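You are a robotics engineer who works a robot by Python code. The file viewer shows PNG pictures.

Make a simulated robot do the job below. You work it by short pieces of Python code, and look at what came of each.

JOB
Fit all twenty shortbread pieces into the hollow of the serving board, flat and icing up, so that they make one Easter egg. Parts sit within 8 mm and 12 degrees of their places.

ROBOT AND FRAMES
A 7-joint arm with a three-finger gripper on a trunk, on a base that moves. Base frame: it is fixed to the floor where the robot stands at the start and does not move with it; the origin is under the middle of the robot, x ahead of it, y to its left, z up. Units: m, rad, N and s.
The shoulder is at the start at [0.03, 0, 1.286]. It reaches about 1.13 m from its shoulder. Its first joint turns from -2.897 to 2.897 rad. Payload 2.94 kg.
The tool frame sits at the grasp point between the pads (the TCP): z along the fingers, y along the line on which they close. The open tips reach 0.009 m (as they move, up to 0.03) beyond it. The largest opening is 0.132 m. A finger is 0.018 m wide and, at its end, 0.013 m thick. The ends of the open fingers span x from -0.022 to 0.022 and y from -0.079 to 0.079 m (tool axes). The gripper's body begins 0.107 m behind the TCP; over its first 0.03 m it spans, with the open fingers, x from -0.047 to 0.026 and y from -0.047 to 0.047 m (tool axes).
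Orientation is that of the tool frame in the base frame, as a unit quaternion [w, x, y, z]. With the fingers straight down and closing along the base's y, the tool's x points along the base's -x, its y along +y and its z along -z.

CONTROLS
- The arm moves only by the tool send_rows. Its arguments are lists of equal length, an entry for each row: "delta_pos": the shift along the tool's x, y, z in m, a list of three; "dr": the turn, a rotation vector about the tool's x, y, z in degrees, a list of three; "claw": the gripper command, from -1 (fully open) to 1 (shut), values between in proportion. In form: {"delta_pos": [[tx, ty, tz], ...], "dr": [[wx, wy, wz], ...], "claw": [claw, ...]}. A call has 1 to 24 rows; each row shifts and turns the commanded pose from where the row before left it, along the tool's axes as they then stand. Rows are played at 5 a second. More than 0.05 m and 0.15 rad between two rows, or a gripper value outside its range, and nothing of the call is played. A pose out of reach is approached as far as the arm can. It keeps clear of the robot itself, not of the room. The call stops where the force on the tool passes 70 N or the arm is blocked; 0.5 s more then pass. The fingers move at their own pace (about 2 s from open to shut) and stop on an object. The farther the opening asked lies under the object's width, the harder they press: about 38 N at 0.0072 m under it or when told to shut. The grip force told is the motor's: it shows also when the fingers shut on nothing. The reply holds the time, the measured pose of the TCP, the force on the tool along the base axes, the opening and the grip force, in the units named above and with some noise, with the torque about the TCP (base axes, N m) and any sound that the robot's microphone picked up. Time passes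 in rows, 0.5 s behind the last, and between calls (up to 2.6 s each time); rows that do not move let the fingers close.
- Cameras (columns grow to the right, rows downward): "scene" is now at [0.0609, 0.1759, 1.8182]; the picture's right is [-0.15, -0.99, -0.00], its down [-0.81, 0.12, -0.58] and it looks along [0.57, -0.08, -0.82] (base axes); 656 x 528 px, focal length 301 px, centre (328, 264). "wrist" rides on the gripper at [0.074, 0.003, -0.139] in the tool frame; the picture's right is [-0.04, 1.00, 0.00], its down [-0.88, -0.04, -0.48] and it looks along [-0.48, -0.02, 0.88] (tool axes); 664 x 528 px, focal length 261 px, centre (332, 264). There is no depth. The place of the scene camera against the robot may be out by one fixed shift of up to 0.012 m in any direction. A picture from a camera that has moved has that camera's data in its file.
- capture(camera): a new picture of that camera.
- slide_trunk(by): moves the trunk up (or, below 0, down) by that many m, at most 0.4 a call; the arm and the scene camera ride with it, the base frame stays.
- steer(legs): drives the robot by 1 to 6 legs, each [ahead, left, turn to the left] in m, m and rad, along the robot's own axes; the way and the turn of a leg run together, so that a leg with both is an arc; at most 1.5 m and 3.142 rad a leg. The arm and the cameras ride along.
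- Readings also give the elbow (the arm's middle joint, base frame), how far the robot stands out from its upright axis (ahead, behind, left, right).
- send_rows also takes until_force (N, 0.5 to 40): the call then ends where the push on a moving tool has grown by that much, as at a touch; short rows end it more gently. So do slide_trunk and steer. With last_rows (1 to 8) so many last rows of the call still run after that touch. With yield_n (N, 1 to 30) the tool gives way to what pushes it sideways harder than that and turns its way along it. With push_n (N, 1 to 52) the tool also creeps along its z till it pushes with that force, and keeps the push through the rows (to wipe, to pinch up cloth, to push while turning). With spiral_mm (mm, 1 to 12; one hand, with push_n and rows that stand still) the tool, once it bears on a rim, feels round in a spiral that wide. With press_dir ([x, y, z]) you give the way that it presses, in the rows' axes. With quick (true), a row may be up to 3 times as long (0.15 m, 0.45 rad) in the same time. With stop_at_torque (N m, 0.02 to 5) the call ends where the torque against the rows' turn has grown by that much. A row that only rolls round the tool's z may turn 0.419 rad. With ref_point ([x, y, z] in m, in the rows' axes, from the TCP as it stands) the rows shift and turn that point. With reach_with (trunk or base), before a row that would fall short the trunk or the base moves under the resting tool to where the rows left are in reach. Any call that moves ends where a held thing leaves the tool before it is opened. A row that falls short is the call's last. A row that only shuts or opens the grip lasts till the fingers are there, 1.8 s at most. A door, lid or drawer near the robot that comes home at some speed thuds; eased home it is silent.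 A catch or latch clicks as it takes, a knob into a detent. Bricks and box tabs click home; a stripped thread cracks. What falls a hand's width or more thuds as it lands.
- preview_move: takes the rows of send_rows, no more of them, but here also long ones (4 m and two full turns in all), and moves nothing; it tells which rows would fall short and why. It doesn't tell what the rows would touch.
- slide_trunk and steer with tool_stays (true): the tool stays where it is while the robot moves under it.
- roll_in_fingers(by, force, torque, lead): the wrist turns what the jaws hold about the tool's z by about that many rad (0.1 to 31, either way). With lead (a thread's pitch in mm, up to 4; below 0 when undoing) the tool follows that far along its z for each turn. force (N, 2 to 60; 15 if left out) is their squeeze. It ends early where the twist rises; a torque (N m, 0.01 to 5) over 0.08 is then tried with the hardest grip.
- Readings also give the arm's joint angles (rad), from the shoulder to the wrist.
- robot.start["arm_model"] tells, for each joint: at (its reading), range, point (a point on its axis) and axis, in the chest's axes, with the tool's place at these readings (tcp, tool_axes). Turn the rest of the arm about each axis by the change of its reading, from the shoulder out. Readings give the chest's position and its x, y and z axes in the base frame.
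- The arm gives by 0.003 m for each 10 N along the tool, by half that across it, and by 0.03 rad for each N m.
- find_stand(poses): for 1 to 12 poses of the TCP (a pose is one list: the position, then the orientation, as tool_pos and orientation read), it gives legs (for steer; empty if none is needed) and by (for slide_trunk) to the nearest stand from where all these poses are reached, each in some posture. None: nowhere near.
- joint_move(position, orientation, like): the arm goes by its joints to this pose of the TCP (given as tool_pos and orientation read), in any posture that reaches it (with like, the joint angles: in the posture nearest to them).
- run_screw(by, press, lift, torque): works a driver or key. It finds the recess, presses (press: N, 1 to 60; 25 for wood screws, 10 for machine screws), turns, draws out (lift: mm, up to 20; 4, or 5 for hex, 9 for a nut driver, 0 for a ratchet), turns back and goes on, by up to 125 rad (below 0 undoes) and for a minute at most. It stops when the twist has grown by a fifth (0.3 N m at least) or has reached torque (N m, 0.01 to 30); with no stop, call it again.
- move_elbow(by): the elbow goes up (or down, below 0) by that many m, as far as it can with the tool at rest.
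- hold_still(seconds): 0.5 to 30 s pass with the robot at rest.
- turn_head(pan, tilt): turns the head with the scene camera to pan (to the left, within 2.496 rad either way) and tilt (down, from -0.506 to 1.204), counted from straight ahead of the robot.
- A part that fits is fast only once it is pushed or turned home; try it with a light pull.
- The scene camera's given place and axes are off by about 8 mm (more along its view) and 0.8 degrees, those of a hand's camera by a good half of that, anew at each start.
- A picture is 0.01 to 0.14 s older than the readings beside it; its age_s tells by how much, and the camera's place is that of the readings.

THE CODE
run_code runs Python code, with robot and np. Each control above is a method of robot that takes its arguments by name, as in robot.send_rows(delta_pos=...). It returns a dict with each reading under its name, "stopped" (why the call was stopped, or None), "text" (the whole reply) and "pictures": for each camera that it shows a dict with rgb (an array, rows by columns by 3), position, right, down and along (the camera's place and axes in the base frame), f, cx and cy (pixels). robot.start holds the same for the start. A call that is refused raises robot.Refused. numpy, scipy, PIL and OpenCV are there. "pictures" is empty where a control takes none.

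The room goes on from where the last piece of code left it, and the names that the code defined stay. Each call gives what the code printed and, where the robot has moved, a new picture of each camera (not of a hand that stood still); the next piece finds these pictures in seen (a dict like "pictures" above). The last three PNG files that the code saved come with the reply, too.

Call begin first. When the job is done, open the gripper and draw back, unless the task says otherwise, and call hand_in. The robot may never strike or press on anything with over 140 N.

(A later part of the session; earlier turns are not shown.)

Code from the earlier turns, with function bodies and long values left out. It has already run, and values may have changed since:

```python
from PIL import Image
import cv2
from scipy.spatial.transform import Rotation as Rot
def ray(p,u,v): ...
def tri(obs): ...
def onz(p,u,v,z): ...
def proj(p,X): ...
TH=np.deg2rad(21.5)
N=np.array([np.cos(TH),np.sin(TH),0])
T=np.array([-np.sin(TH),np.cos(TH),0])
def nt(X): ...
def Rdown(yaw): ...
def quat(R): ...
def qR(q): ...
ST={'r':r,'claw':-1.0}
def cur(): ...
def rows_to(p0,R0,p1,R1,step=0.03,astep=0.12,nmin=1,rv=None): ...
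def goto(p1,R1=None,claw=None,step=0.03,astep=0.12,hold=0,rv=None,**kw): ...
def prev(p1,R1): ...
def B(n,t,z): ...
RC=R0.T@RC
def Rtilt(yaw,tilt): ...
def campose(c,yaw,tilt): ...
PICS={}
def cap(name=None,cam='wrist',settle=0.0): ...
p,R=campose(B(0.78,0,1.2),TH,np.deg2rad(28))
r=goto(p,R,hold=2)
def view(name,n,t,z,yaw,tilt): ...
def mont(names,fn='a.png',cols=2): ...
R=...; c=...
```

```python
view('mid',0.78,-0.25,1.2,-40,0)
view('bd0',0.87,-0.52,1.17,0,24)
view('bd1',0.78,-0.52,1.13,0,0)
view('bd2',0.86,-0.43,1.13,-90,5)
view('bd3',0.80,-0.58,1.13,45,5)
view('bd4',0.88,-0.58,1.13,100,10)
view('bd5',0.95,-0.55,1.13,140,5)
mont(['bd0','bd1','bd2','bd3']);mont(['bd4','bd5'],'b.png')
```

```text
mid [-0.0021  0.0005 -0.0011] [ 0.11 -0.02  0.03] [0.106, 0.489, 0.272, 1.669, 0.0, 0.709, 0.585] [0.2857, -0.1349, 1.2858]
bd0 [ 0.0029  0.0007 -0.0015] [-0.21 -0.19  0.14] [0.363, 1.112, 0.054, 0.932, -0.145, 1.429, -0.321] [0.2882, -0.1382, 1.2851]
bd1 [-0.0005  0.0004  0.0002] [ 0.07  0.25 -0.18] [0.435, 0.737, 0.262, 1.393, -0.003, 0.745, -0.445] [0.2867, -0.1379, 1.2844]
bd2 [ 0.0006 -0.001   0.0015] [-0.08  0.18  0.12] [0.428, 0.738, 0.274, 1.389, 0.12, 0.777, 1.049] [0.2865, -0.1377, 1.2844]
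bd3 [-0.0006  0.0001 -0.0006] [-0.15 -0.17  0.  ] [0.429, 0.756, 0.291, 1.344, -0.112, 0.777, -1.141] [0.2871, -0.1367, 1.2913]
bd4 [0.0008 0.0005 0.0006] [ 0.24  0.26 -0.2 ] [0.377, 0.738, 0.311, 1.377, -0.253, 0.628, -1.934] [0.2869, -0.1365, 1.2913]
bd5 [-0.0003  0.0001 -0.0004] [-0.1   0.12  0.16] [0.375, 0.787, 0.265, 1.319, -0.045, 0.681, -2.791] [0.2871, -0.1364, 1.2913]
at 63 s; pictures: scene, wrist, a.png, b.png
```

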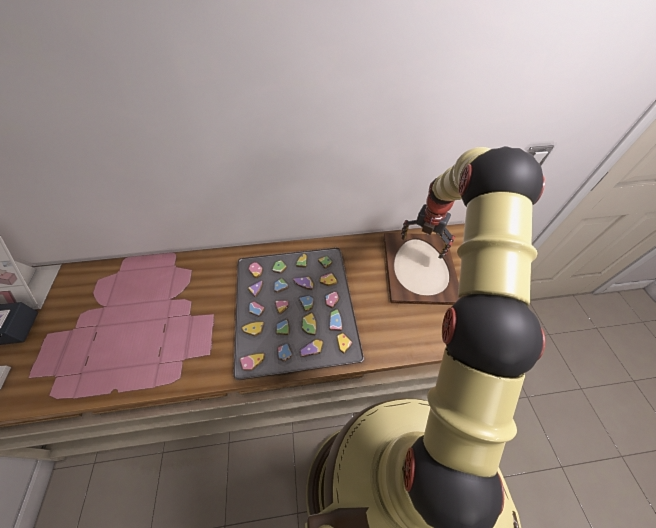

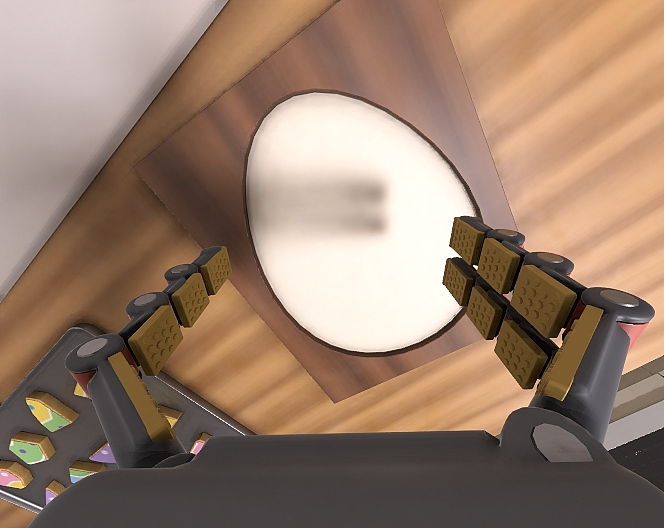

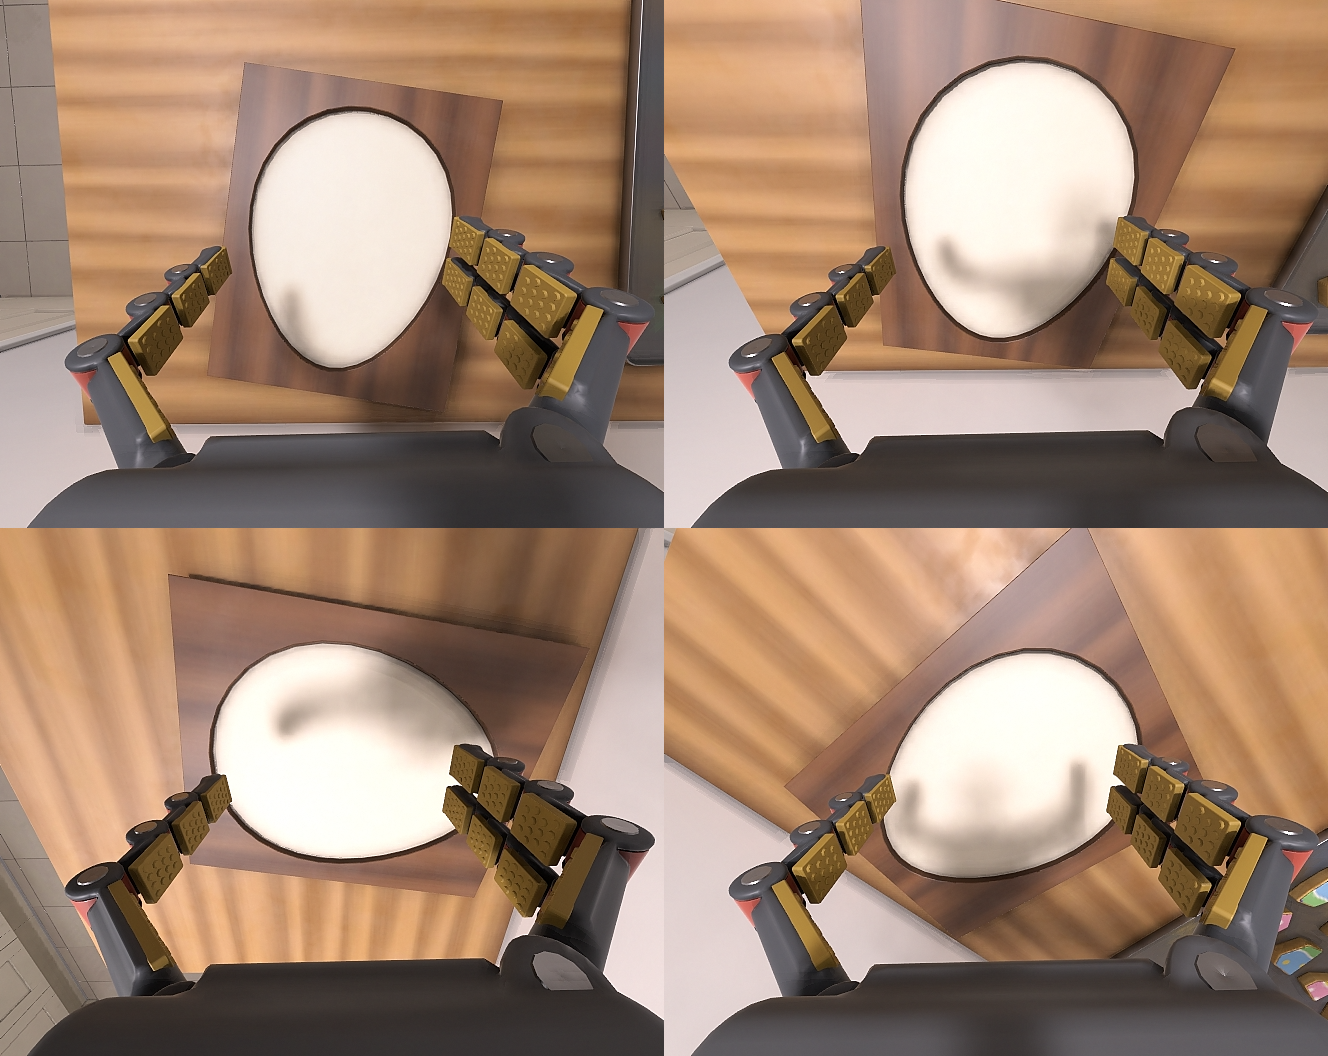

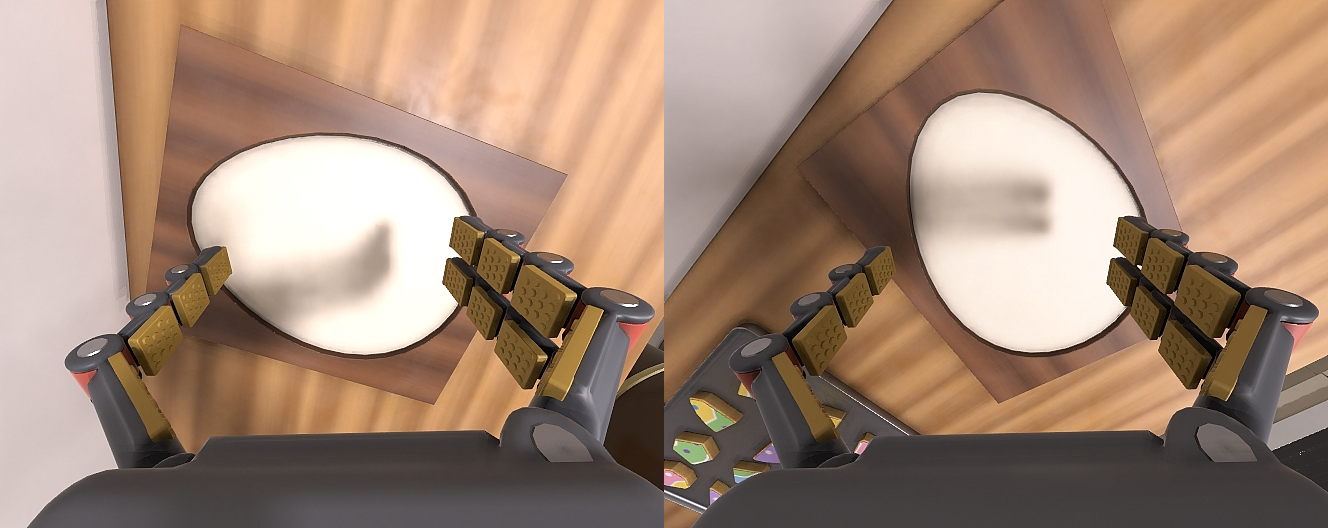

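```python
M=np.stack([-T,N,[0,0,1]],1)   # work frame (X right, Y away) -> base
def orth(Rm):
    U,_,V=np.linalg.svd(Rm);return U@V
def camR(c): return orth(np.stack([c['right'],c['down'],c['along']],1))
PCn=np.mean([qR(c['orientation']).T@(c['position']-c['tool_pos']) for c in PICS.values()],0)
RCn=orth(np.mean([qR(c['orientation']).T@camR(c) for c in PICS.values()],0))
print(PCn,RCn)
print(tri([(PICS['tray0'],279.5,277),(PICS['tray1'],355,344),(PICS['tray4'],355,94),(PICS['tray5'],244,123),(PICS['tray7'],388,133),(PICS['tray12'],367,273)]))
CAL=dict(dp=np.zeros(3),dr=np.zeros(3),f=261.3,k1=0.0)
def toolpose(c):
    Rt=camR(c)@RCn.T;pt=c['position']-Rt@PCn
    if 'tool_pos' in c:
        Rt=orth(Rt+qR(c['orientation']));pt=(pt+np.array(c['tool_pos']))/2
    return pt,Rt
def camW(c,cal=None,d=None):
    cal=cal or CAL
    pt,Rt=toolpose(c)
    if d is None: d=c.get('adj')
    if d is not None:
        pt=pt+d[:3];Rt=Rot.from_rotvec(d[3:]).as_matrix()@Rt
    return M.T@(pt+Rt@(PCn+cal['dp'])),M.T@Rt@RCn@Rot.from_rotvec(cal['dr']).as_matrix()
def pj(cam,X,cal=None):
    cal=cal or CAL
    Y=(np.asarray(X)-cam[0])@cam[1];x=Y[...,:2]/Y[...,2:]
    x=x*(1+cal['k1']*(x**2).sum(-1,keepdims=True))
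    return x*cal['f']+np.array([331.5,263.5])
def bp(cam,uv,z,cal=None):
    cal=cal or CAL
    x=(np.asarray(uv,float)-np.array([331.5,263.5]))/cal['f'];x0=x.copy()
    for _ in range(5): x=x0/(1+cal['k1']*(x**2).sum(-1,keepdims=True))
    d=np.concatenate([x,np.ones(x.shape[:-1]+(1,))],-1)@cam[1].T
    return cam[0]+d*(z-cam[0][2])/d[...,2:]
GM=np.zeros((528,664),np.uint8)
cv2.fillPoly(GM,[np.array([(0,528),(20,500),(60,470),(110,462),(60,365),(70,335),(115,322),(125,290),(165,260),(215,240),(238,248),(238,280),(190,345),(160,380),(185,445),(205,428),(500,422),(510,405),(520,392),(490,360),(438,290),(445,210),(480,210),(520,225),(580,255),(590,280),(660,295),(660,335),(612,455),(664,480),(664,528)])],1)
def ortho(c,x0,x1,y0,y1,z,res=0.0005,mask=GM,cam=None):
    cam=cam or camW(c)
    xs=np.arange(x0,x1-res/2,res);ys=np.arange(y1,y0+res/2,-res)
    X,Y=np.meshgrid(xs,ys);uv=pj(cam,np.stack([X,Y,np.full_like(X,z)],-1)).astype(np.float32)
    im=cv2.remap(c['rgb'],uv[...,0],uv[...,1],cv2.INTER_CUBIC)
    ok=cv2.remap(1-mask,uv[...,0],uv[...,1],cv2.INTER_NEAREST)>0
    return im,ok
```

```text
[ 0.07403058  0.00303711 -0.1392145 ] [[-4.35523928e-02 -8.78862927e-01 -4.75082250e-01]
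 [ 9.99051118e-01 -3.82033973e-02 -2.09132568e-02]
 [ 2.30130152e-04 -4.75542275e-01  8.79692839e-01]]
(array([0.7658158 , 0.22214249, 0.89495234]), [np.float64(0.004155889309175659), np.float64(0.0028822873442312033), np.float64(0.00291221794549884), np.float64(0.001960487240955518), np.float64(0.011698387779885562), np.float64(0.009511288292230913)])
at 63 s; pictures: none, as the robot has not moved
```

```python
ims=[]
for k in ['tray0','tray1','tray7','tray12']:
    im,ok=ortho(PICS[k],-0.22,0.24,0.55,1.03,0.895,0.00075);ims.append(im*ok[...,None])
Image.fromarray(np.vstack([np.hstack(ims[:2]),np.hstack(ims[2:])])).save('a.png')
```

```text
at 63 s; pictures: a.png
```

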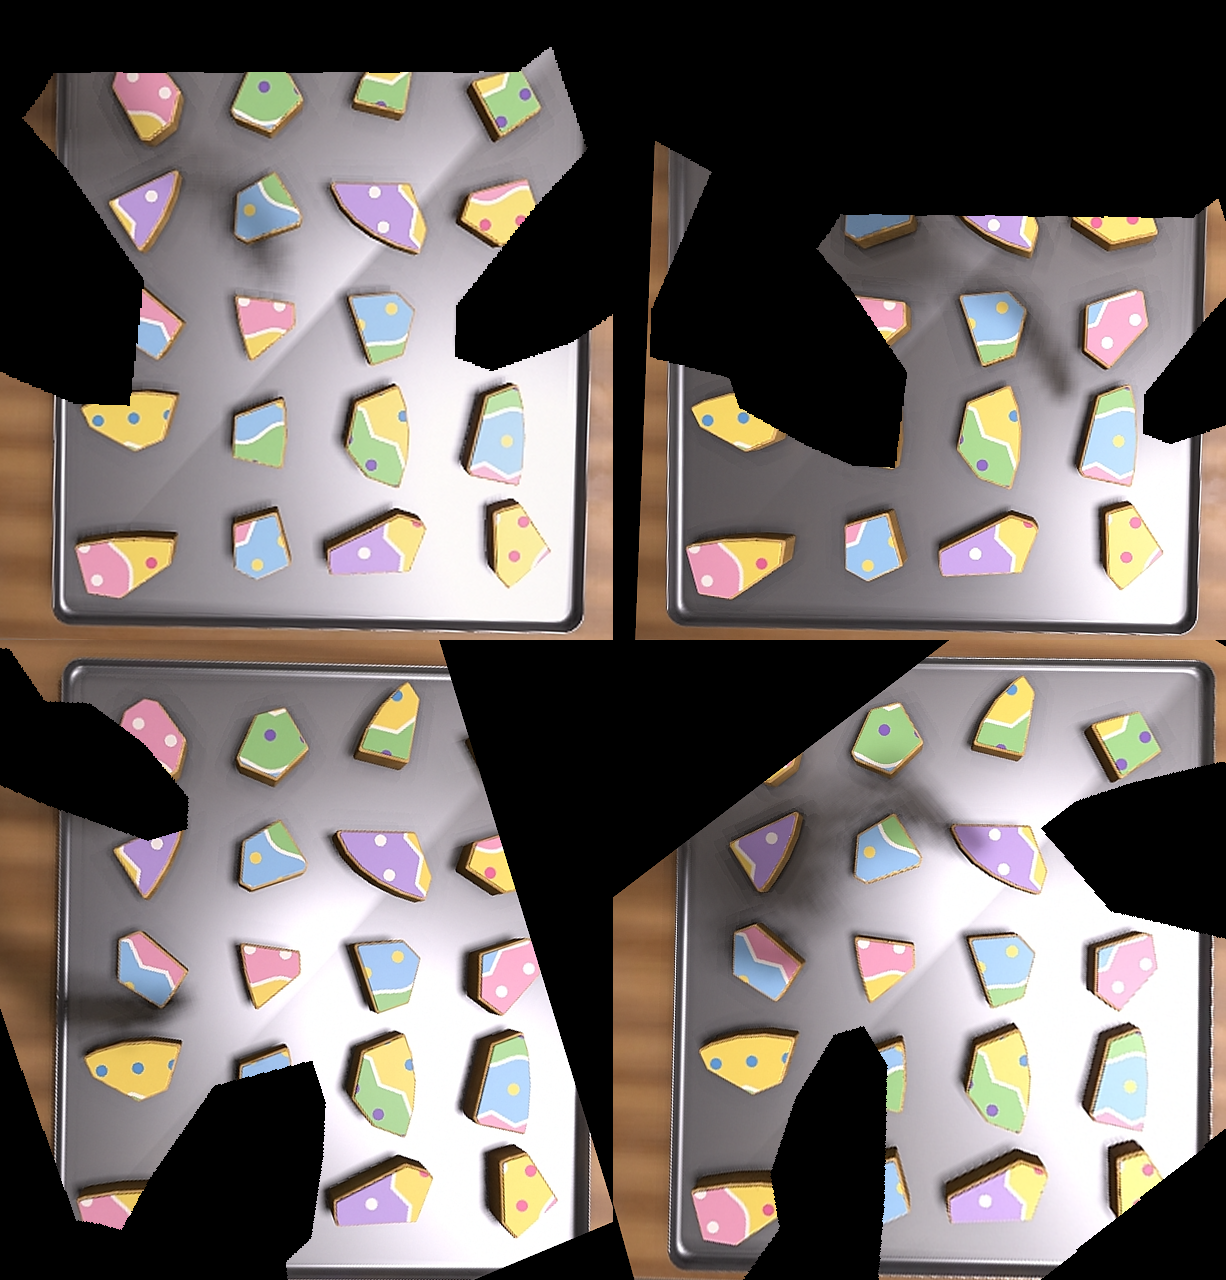

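```python
from scipy.optimize import least_squares
from scipy import ndimage as ndi
dots=np.array([(166,93),(264,87),(523,94),(501,121),(152,196),(249,210),(375,192),(384,226),(485,223),(391,308),(98,420),(133,419),(371,465),(507,440),(96,580),(151,563),(257,564),(363,553),(523,522),(514,555),(524,320),(494,342)],float)
LM=np.stack([-0.22+dots[:,0]*0.00075,1.03-dots[:,1]*0.00075],1)+[0.002,-0.003]
ZT=0.895
def finddot(c,xy,z,srch=0.008,rad=0.0042):
    res=0.00025;h=srch+0.009
    im,ok=ortho(c,xy[0]-h,xy[0]+h,xy[1]-h,xy[1]+h,z,res)
    if ok.mean()<0.97: return None
    lab=cv2.cvtColor(im,cv2.COLOR_RGB2LAB).astype(np.float32)
    k=int(0.007/res);yy,xx=np.mgrid[-k:k+1,-k:k+1];rr=np.hypot(xx,yy)*res
    ki=(rr<rad-0.0009).astype(np.float32);ki/=ki.sum();ko=((rr>rad+0.0008)&(rr<rad+0.002)).astype(np.float32);ko/=ko.sum()
    mi=cv2.filter2D(lab,-1,ki);mo=cv2.filter2D(lab,-1,ko)
    vi=(cv2.filter2D(lab**2,-1,ki)-mi**2).sum(-1);vo=(cv2.filter2D(lab**2,-1,ko)-mo**2).sum(-1)
    sc=np.linalg.norm(mi-mo,axis=-1)/np.sqrt(vi+vo+20)
    b=int(0.009/res);sc[:b]=0;sc[-b:]=0;sc[:,:b]=0;sc[:,-b:]=0
    i,j=np.unravel_index(sc.argmax(),sc.shape)
    if sc[i,j]<2.2: return None
    d=mi[i,j]-mo[i,j];w=np.clip(((lab-mo[i,j])@d/(d@d)-0.25)/0.5,0,1)
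    Y,X=np.mgrid[:w.shape[0],:w.shape[1]];w=w*(np.hypot(X-j,Y-i)*res<rad+0.0014)
    cx=(w*X).sum()/w.sum();cy=(w*Y).sum()/w.sum()
    P=np.array([xy[0]-h+cx*res,xy[1]+h-cy*res,z])
    return pj(camW(c),P),sc[i,j],np.sqrt(w.sum()/np.pi)*res
VW=[k for k in PICS if k.startswith('tray')]
def BA(obs,fitf=True,sp=0.0005,sr=0.0012):
    global ZT,LM
    nv=len(VW);nl=len(LM)
    def unpack(x): return dict(dp=x[:3],dr=x[3:6],f=261.3+x[6],k1=x[7]),x[8],x[9:9+2*nl].reshape(-1,2),x[9+2*nl:].reshape(-1,6)
    vi=np.array([o[0] for o in obs]);li=np.array([o[1] for o in obs]);uv=np.array([o[2] for o in obs])
    def res(x):
        cal,z,L,D=unpack(x);out=np.zeros_like(uv)
        for v in range(nv):
            m=vi==v
            out[m]=pj(camW(PICS[VW[v]],cal,D[v]),np.c_[L[li[m]],np.full(m.sum(),z)],cal)-uv[m]
        return np.r_[out.ravel()/0.2,(D[:,:3]/sp).ravel(),(D[:,3:]/sr).ravel(),x[:3]/0.006,x[3:6]/0.012,x[6]/(3 if fitf else 0.001),x[7]/(0.05 if fitf else 1e-6)]
    x0=np.r_[CAL['dp'],CAL['dr'],CAL['f']-261.3,CAL['k1'],ZT,LM.ravel(),np.zeros(6*nv)]
    sol=least_squares(res,x0,loss='soft_l1',f_scale=2,x_scale='jac')
    cal,ZT,LM,D=unpack(sol.x);CAL.update(cal)
    for v in range(nv): PICS[VW[v]]['adj']=D[v]
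    e=sol.fun[:2*len(obs)]*0.2
    cov=np.linalg.pinv(sol.jac.T@sol.jac)
    print(len(obs),'rms',np.sqrt((e**2).mean()),np.median(abs(e)),CAL,ZT,'sd',np.sqrt(np.diag(cov))[:9].round(4),'adj',D.std(0).round(4))
    return e
for it,sr in enumerate([0.008,0.003]):
    obs=[];rs=[]
    for v,k in enumerate(VW):
        for l in range(len(LM)):
            o=finddot(PICS[k],LM[l],ZT,sr)
            if o: obs.append((v,l,o[0]));rs.append(o[2])
    print(np.median(rs));e=BA(obs)
```

```text
0.0043758596
168 rms 0.03770654531366364 0.02025451386495547 {'dp': array([-0.00441554, -0.00359745,  0.00585102]), 'dr': array([ 0.01049487,  0.00133857, -0.00406821]), 'f': np.float64(260.8502817899554), 'k1': np.float64(-0.00023483901148809943)} 0.8953556355585653 sd [4.000e-04 2.000e-04 9.000e-04 6.000e-04 5.000e-04 1.400e-03 5.666e-01
 5.000e-04 8.000e-04] adj [0.0003 0.0003 0.0004 0.0003 0.0003 0.0007]
0.004267674
175 rms 0.03796142272956904 0.019998663418675733 {'dp': array([-0.00437968, -0.00358759,  0.00576333]), 'dr': array([ 0.01051078,  0.00130501, -0.00406221]), 'f': np.float64(260.93493675748556), 'k1': np.float64(-0.00015287076333716715)} 0.8953718742088758 sd [4.000e-04 2.000e-04 9.000e-04 6.000e-04 5.000e-04 1.400e-03 5.479e-01
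 5.000e-04 8.000e-04] adj [0.0003 0.0003 0.0004 0.0003 0.0003 0.0007]
at 63 s; pictures: none, as the robot has not moved
```

```python
e=BA(obs,fitf=False,sp=0.0004,sr=0.0008)
X0,X1,Y0,Y1,RES=-0.19,0.23,0.56,1.02,0.00025
stack=[];oks=[]
for k in VW:
    im,ok=ortho(PICS[k],X0,X1,Y0,Y1,ZT,RES);stack.append(im);oks.append(ok)
stack=np.array(stack);oks=np.array(oks)
f=stack.astype(np.float32);f[~oks]=np.nan
import warnings;warnings.simplefilter('ignore')
MOS=np.nan_to_num(np.nanmedian(f,0)).astype(np.uint8)
Image.fromarray(MOS).save('a.png');print(MOS.shape,oks.sum(0).min())
```

```text
175 rms 0.04172534931781954 0.022941682343088132 {'dp': array([-0.00419404, -0.00358697,  0.00550708]), 'dr': array([ 0.01037048,  0.00133031, -0.00412832]), 'f': np.float64(261.29999844439476), 'k1': np.float64(-5.579975288000804e-10)} 0.895363549549401 sd [0.0002 0.0002 0.0006 0.0004 0.0004 0.0011 0.001  0.     0.0007] adj [0.0003 0.0003 0.0004 0.0002 0.0002 0.0007]
(1840, 1680, 3) 2
at 63 s; pictures: a.png
```

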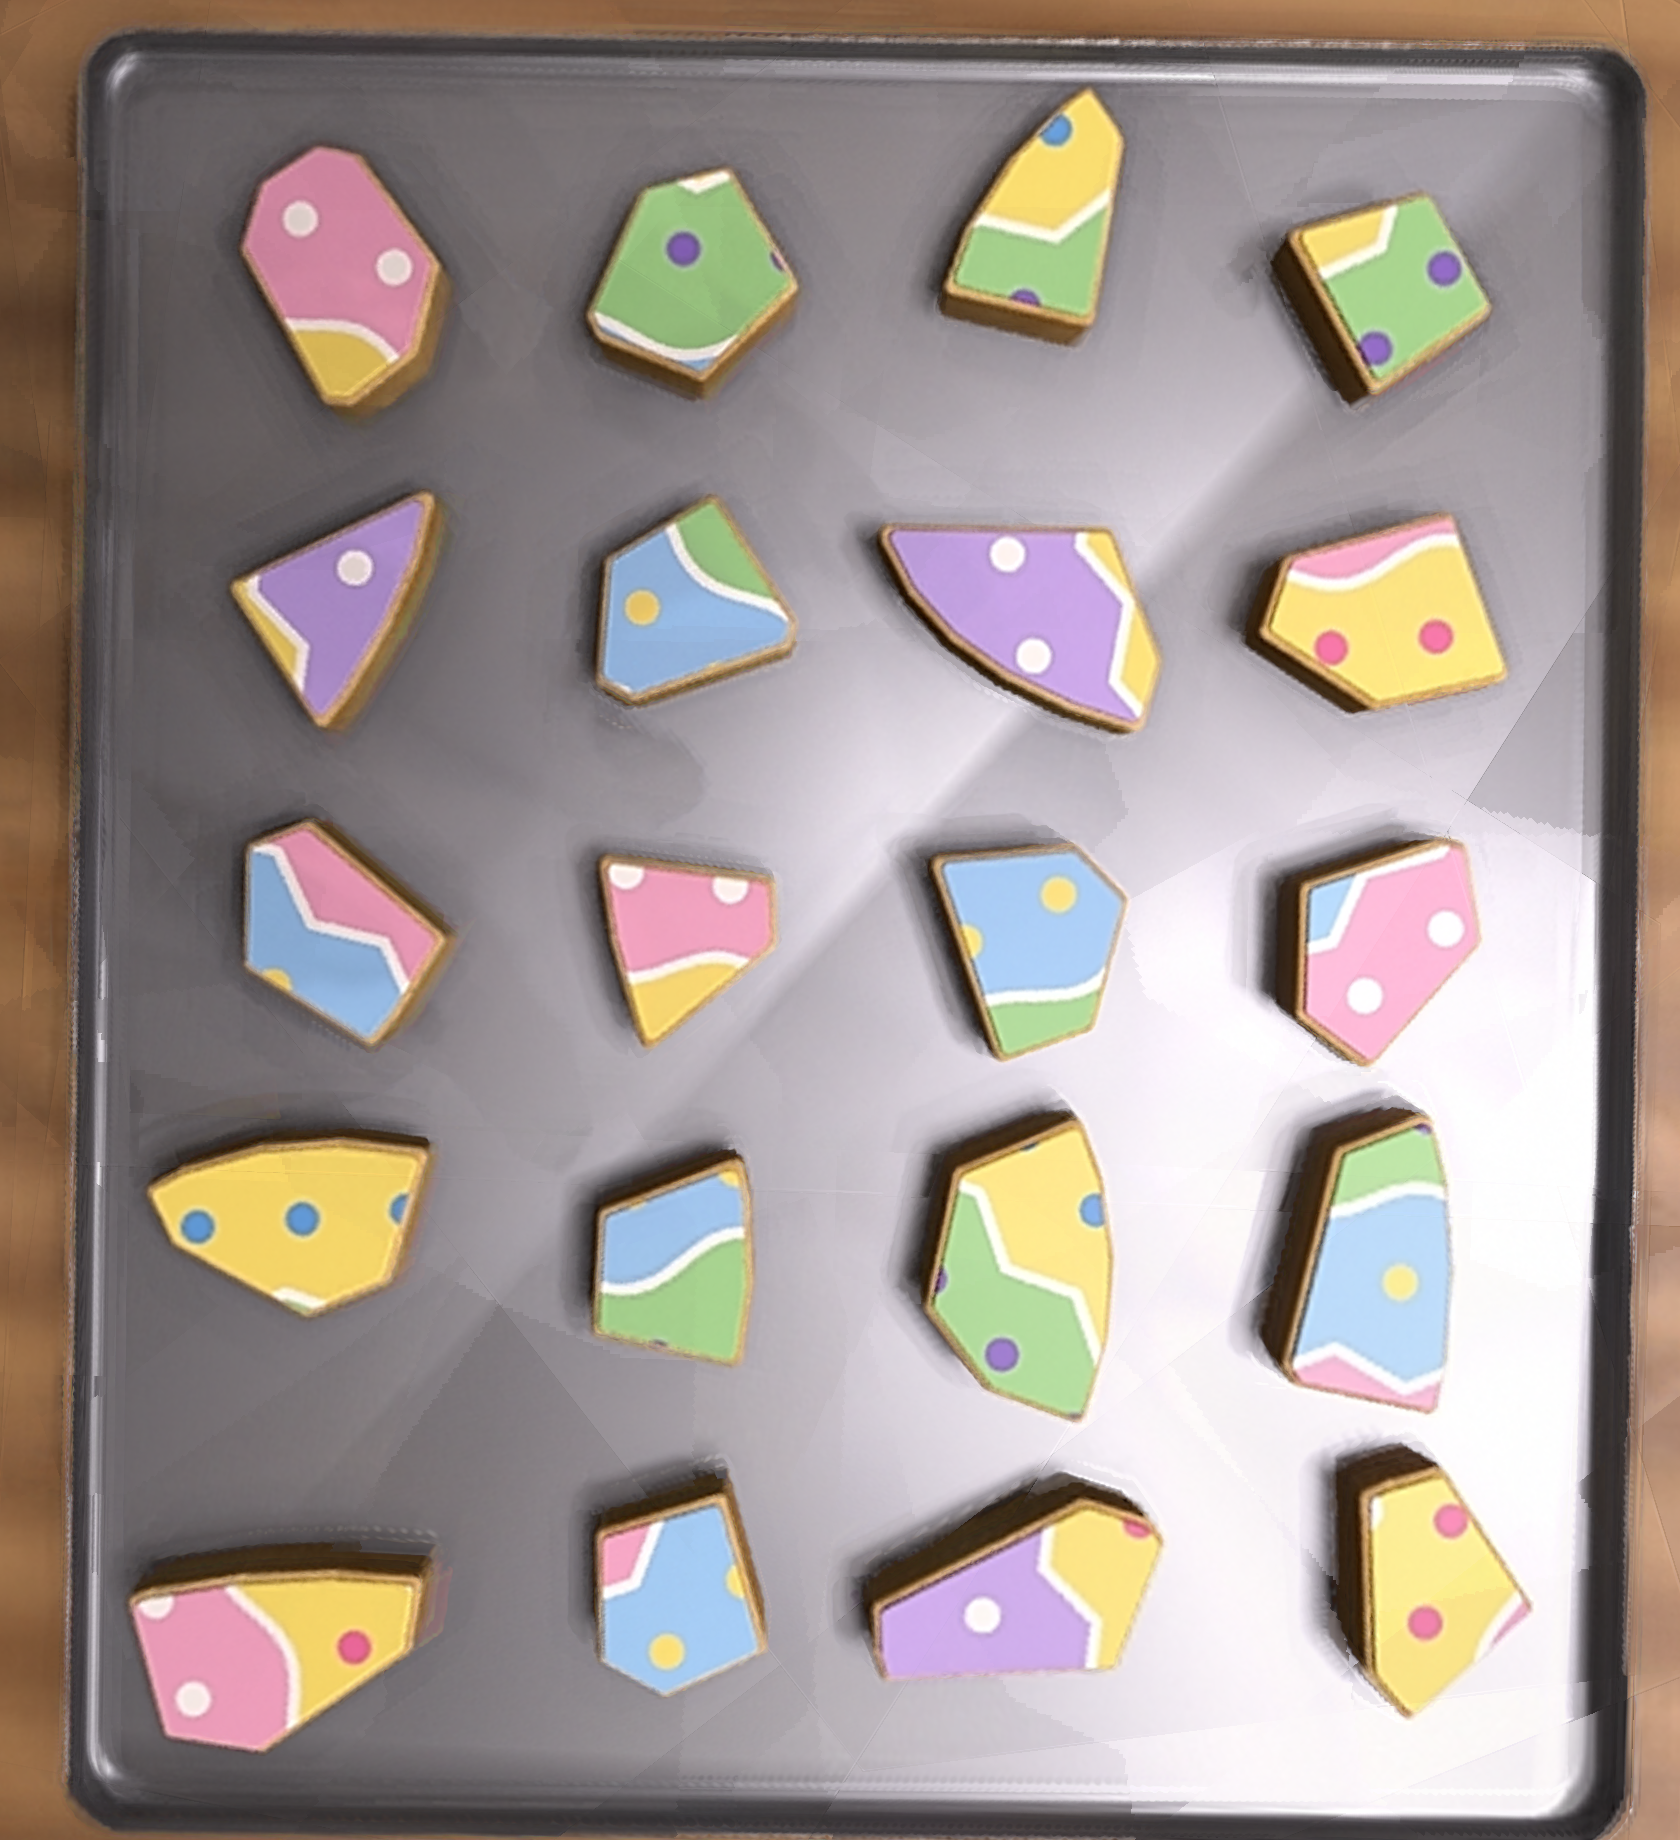

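```python
PX={0:[(320,145),(360,154),(441,266),(410,352),(352,404),(326,405),(241,250),(259,182)],
1:[(645,186),(732,166),(798,285),(703,376),(598,334),(587,316)],
2:[(1090,87),(1125,140),(1090,322),(945,293),(975,220),(1010,160),(1050,118)],
3:[(1290,232),(1425,191),(1492,308),(1372,392)],
4:[(232,583),(422,492),(435,497),(405,585),(367,660),(322,727)],
5:[(605,553),(716,494),(795,622),(790,646),(630,700),(598,683)],
6:[(880,524),(1110,528),(1162,660),(1142,727),(1030,685),(950,630),(910,580)],
7:[(1285,560),(1452,515),(1507,678),(1378,709),(1260,632)],
8:[(247,848),(310,821),(448,938),(373,1047),(245,965)],
9:[(600,856),(775,875),(775,945),(646,1048)],
10:[(931,857),(1075,845),(1127,898),(1094,1028),(1001,1060)],
11:[(1303,885),(1448,841),(1466,846),(1482,940),(1367,1066),(1301,1015)],
12:[(148,1190),(250,1152),(340,1143),(430,1146),(388,1282),(310,1317),(175,1243)],
13:[(600,1215),(740,1158),(753,1270),(741,1366),(595,1333)],
14:[(955,1170),(1078,1119),(1100,1180),(1113,1270),(1103,1350),(1082,1421),(988,1389),(927,1305)],
15:[(1340,1155),(1430,1120),(1448,1190),(1452,1280),(1436,1413),(1297,1383),(1287,1368)],
16:[(131,1598),(250,1580),(340,1574),(422,1577),(413,1648),(265,1752),(168,1736)],
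17:[(598,1532),(727,1493),(764,1650),(665,1696),(601,1660)],
18:[(875,1607),(1085,1503),(1140,1515),(1164,1541),(1114,1668),(884,1680)],
19:[(1365,1495),(1441,1468),(1532,1608),(1410,1718),(1373,1668)]}
def px2w(p): p=np.asarray(p,float);return np.stack([X0+p[...,0]*RES,Y1-p[...,1]*RES],-1)
def w2px(w): return np.stack([(w[...,0]-X0)/RES,(Y1-w[...,1])/RES],-1)
def area(P): Q=np.roll(P,-1,0);return 0.5*(P[:,0]*Q[:,1]-P[:,1]*Q[:,0]).sum()
def cent(P): Q=np.roll(P,-1,0);c=(P[:,0]*Q[:,1]-P[:,1]*Q[:,0]);return ((P+Q)*c[:,None]).sum(0)/(3*c.sum())
POLY={};C0={}
for i,p in PX.items():
    P=px2w(p)[::-1];C0[i]=cent(P);POLY[i]=P-C0[i]
print(sum(area(P) for P in POLY.values()))
im=MOS.copy()
for i in PX:
    cv2.polylines(im,[np.round(w2px(POLY[i]+C0[i])*16).astype(np.int32)],True,(255,0,0),1,cv2.LINE_AA,4)
    cv2.putText(im,str(i),tuple(w2px(C0[i]).astype(int).tolist()),0,1,(0,0,0),2)
Image.fromarray(im).save('a.png')
# board corners
BC={'bd0':[(244.5,62.5),(502.5,100),(445,412),(207.5,375)],'bd1':[None,(1235-664,48),None,(884-664,345)],'bd2':[(190,864-528),(169,574-528),(588,648-528),(473,896-528)],'bd4':[(435,403),None,None,(181,25)]}
for j in range(4):
    A=np.zeros((3,3));b=np.zeros(3)
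    for k,l in BC.items():
        if l[j] is None: continue
        cam=camW(PICS[k]);d=bp(cam,l[j],0.8)-cam[0];d/=np.linalg.norm(d);Mm=np.eye(3)-np.outer(d,d);A+=Mm;b+=Mm@cam[0]
    print(np.linalg.solve(A,b))
for k,l in BC.items(): print(k,[bp(camW(PICS[k]),u,0.897)[:2].round(4) for u in l if u])
```

```text
0.036062218750000014
[0.51805743 0.81971641 1.06098688]
[0.36049797 0.74317347 0.89962933]
[0.41983292 1.0485759  0.90444714]
[0.66346754 1.00498234 0.90013261]
bd0 [array([0.6067, 0.6944]), array([0.3584, 0.741 ]), array([0.4163, 1.0544]), array([0.6654, 1.0063])]
bd1 [array([0.3579, 0.7419]), array([0.6648, 1.0079])]
bd2 [array([0.6098, 0.6958]), array([0.3605, 0.7437]), array([0.4196, 1.0542]), array([0.6667, 1.0071])]
bd4 [array([0.36  , 0.7405]), array([0.6649, 1.0069])]
at 63 s; pictures: a.png
```

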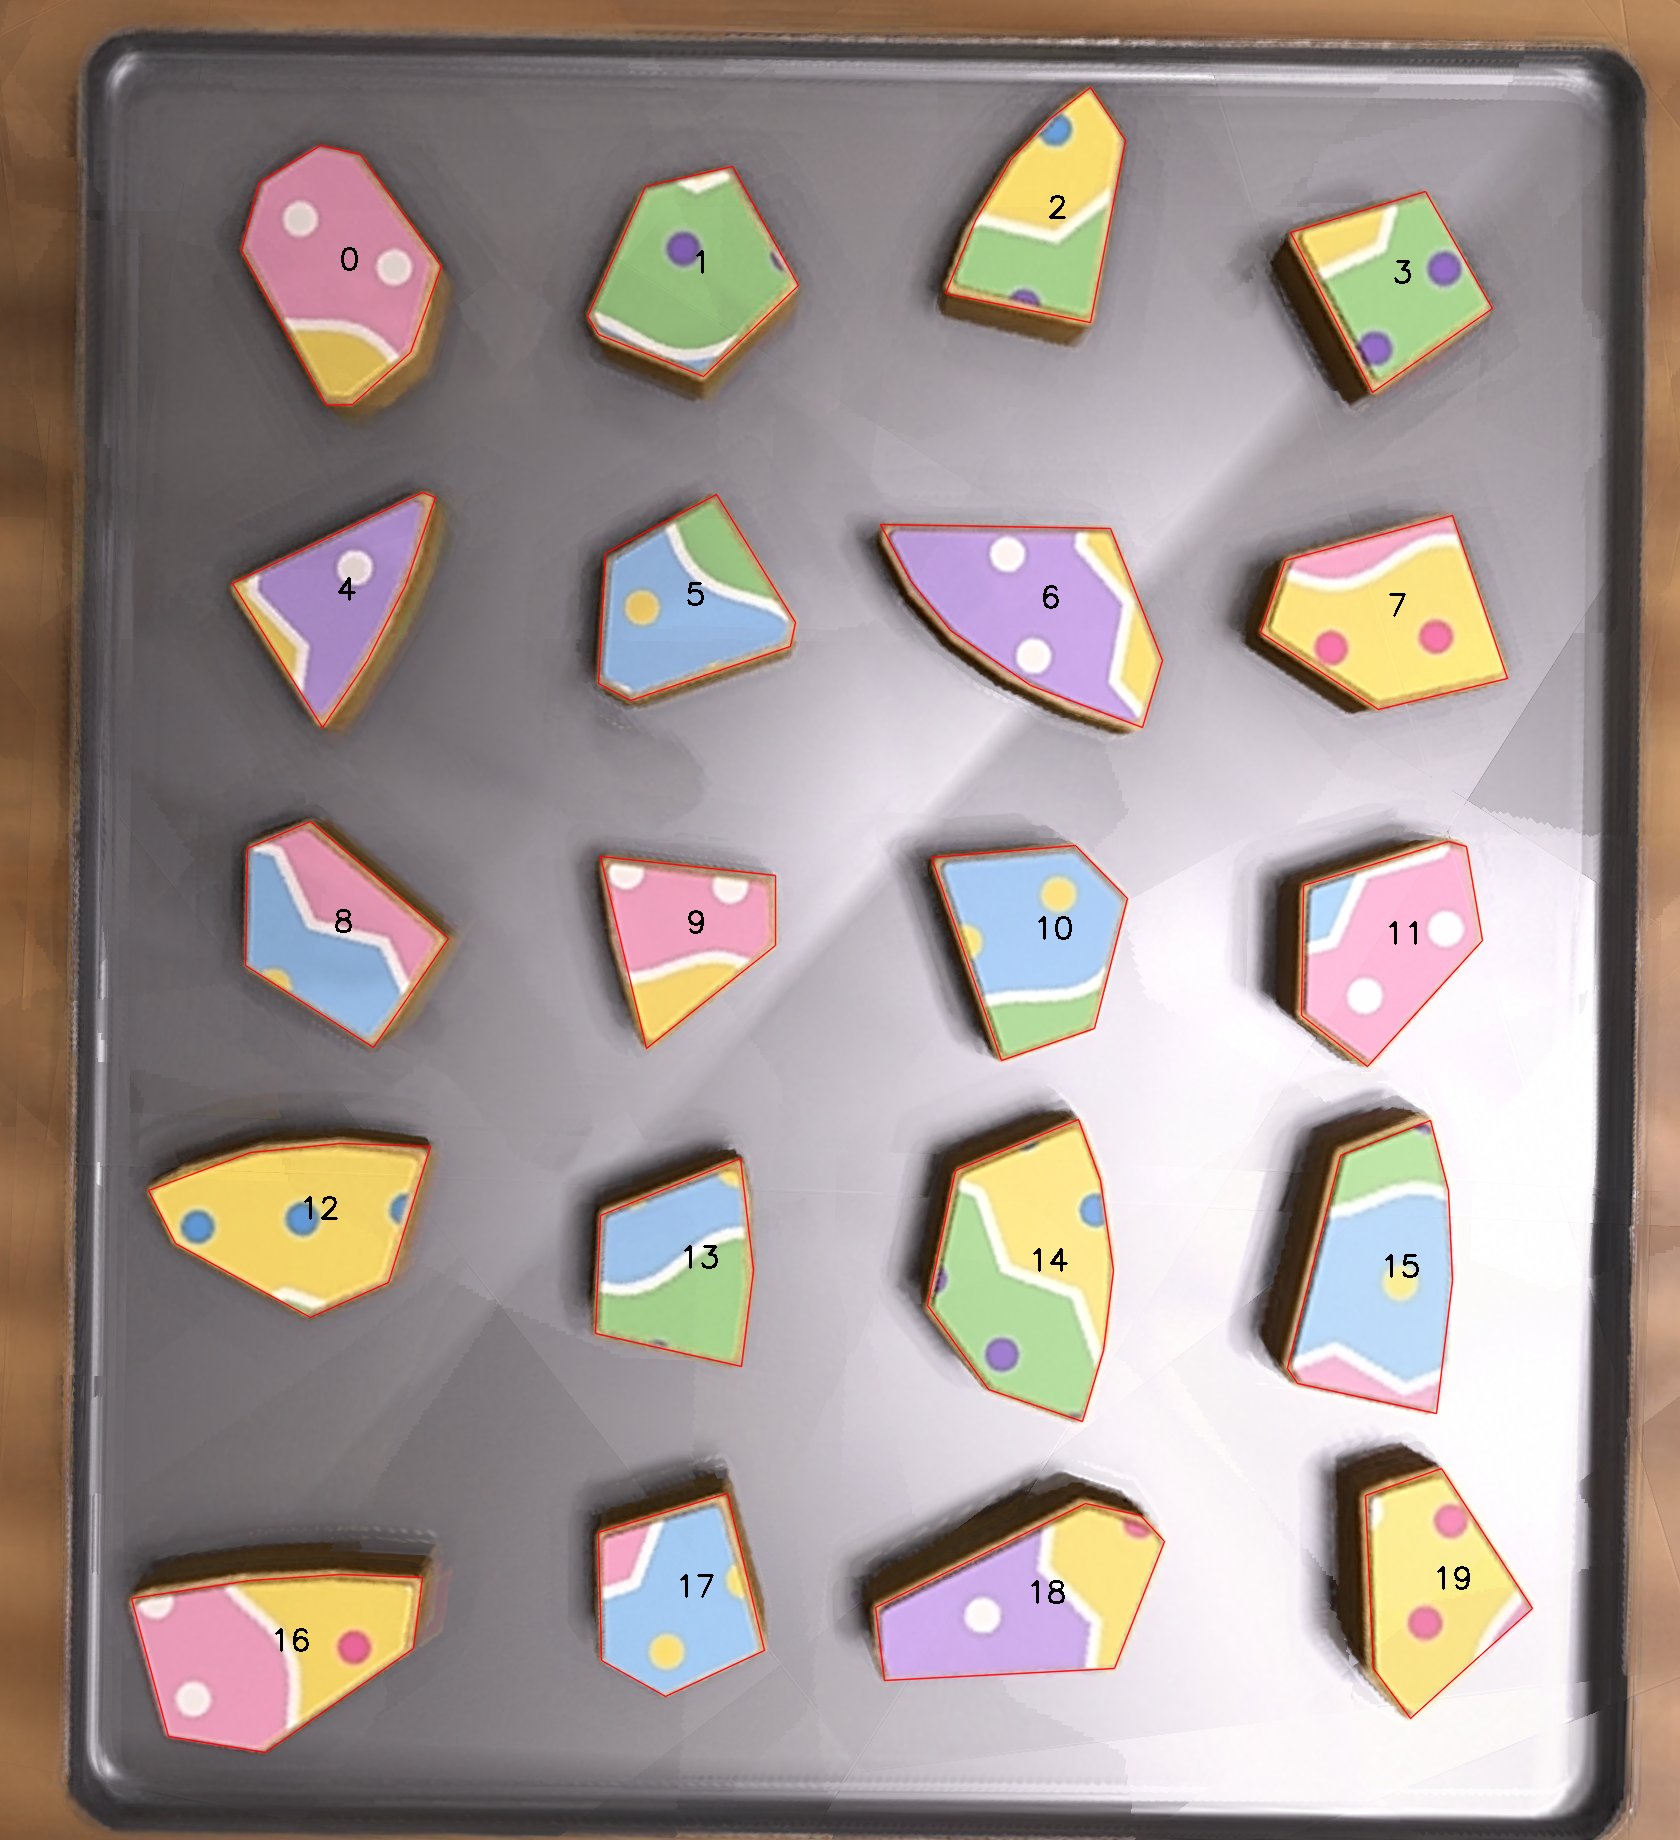

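```python
BV=['bd0','bd1','bd2','bd3','bd4','bd5']
EC=np.array([0.513,0.870])
def edgepts(c,z=0.895):
    cam=camW(c);g=cv2.cvtColor(c['rgb'],cv2.COLOR_RGB2GRAY).astype(np.float32)
    inn=[];out=[]
    for a in np.deg2rad(np.arange(0,360,2)):
        rr=np.arange(0.07,0.16,0.0001);P=np.c_[EC[0]+rr*np.cos(a),EC[1]+rr*np.sin(a),np.full(len(rr),z)]
        uv=pj(cam,P);v=ndi.map_coordinates(g,[uv[:,1],uv[:,0]],order=1);m=ndi.map_coordinates(GM,[uv[:,1],uv[:,0]],order=0,cval=1)
        j=np.argmax(v<75)
        if j==0 or j>len(rr)-80 or m[max(0,j-30):j+70].any(): continue
        gr=ndi.gaussian_filter1d(v,4,order=1)
        j0=max(0,j-20)+np.argmin(gr[max(0,j-20):j+5]);inn.append(uv[j0])
        j1=j0+12+np.argmax(gr[j0+12:j0+70]);out.append(uv[j1])
    return np.array(inn),np.array(out)
EP={k:edgepts(PICS[k]) for k in BV}
def fb(a,n=7): return np.stack([np.ones_like(a)]+[f(a*k) for k in range(1,n) for f in (np.cos,np.sin)],-1)
def fitegg(w,z):
    P=np.vstack([bp(camW(PICS[k]),EP[k][w],z)[:,:2] for k in BV])-EC
    a=np.arctan2(P[:,1],P[:,0]);r=np.hypot(*P.T);A=fb(a);m=np.ones(len(a),bool)
    for _ in range(3):
        co=np.linalg.lstsq(A[m],r[m],rcond=None)[0];e=A@co-r;m=abs(e)<3*1.48*np.median(abs(e))
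    return co,np.mean(np.minimum(abs(e),0.002))
for z in np.arange(0.884,0.906,0.002): print(round(z,3),round(fitegg(0,z)[1]*1e3,3),round(fitegg(1,z)[1]*1e3,3))
```

```text
0.884 1.481 1.693
0.886 1.347 1.65
0.888 1.165 1.589
0.89 0.922 1.495
0.892 0.649 1.366
0.894 0.496 1.186
0.896 0.607 0.929
0.898 0.88 0.653
0.9 1.157 0.51
0.902 1.349 0.571
0.904 1.485 0.821
0.906 1.584 1.094
at 63 s; pictures: none, as the robot has not moved
```

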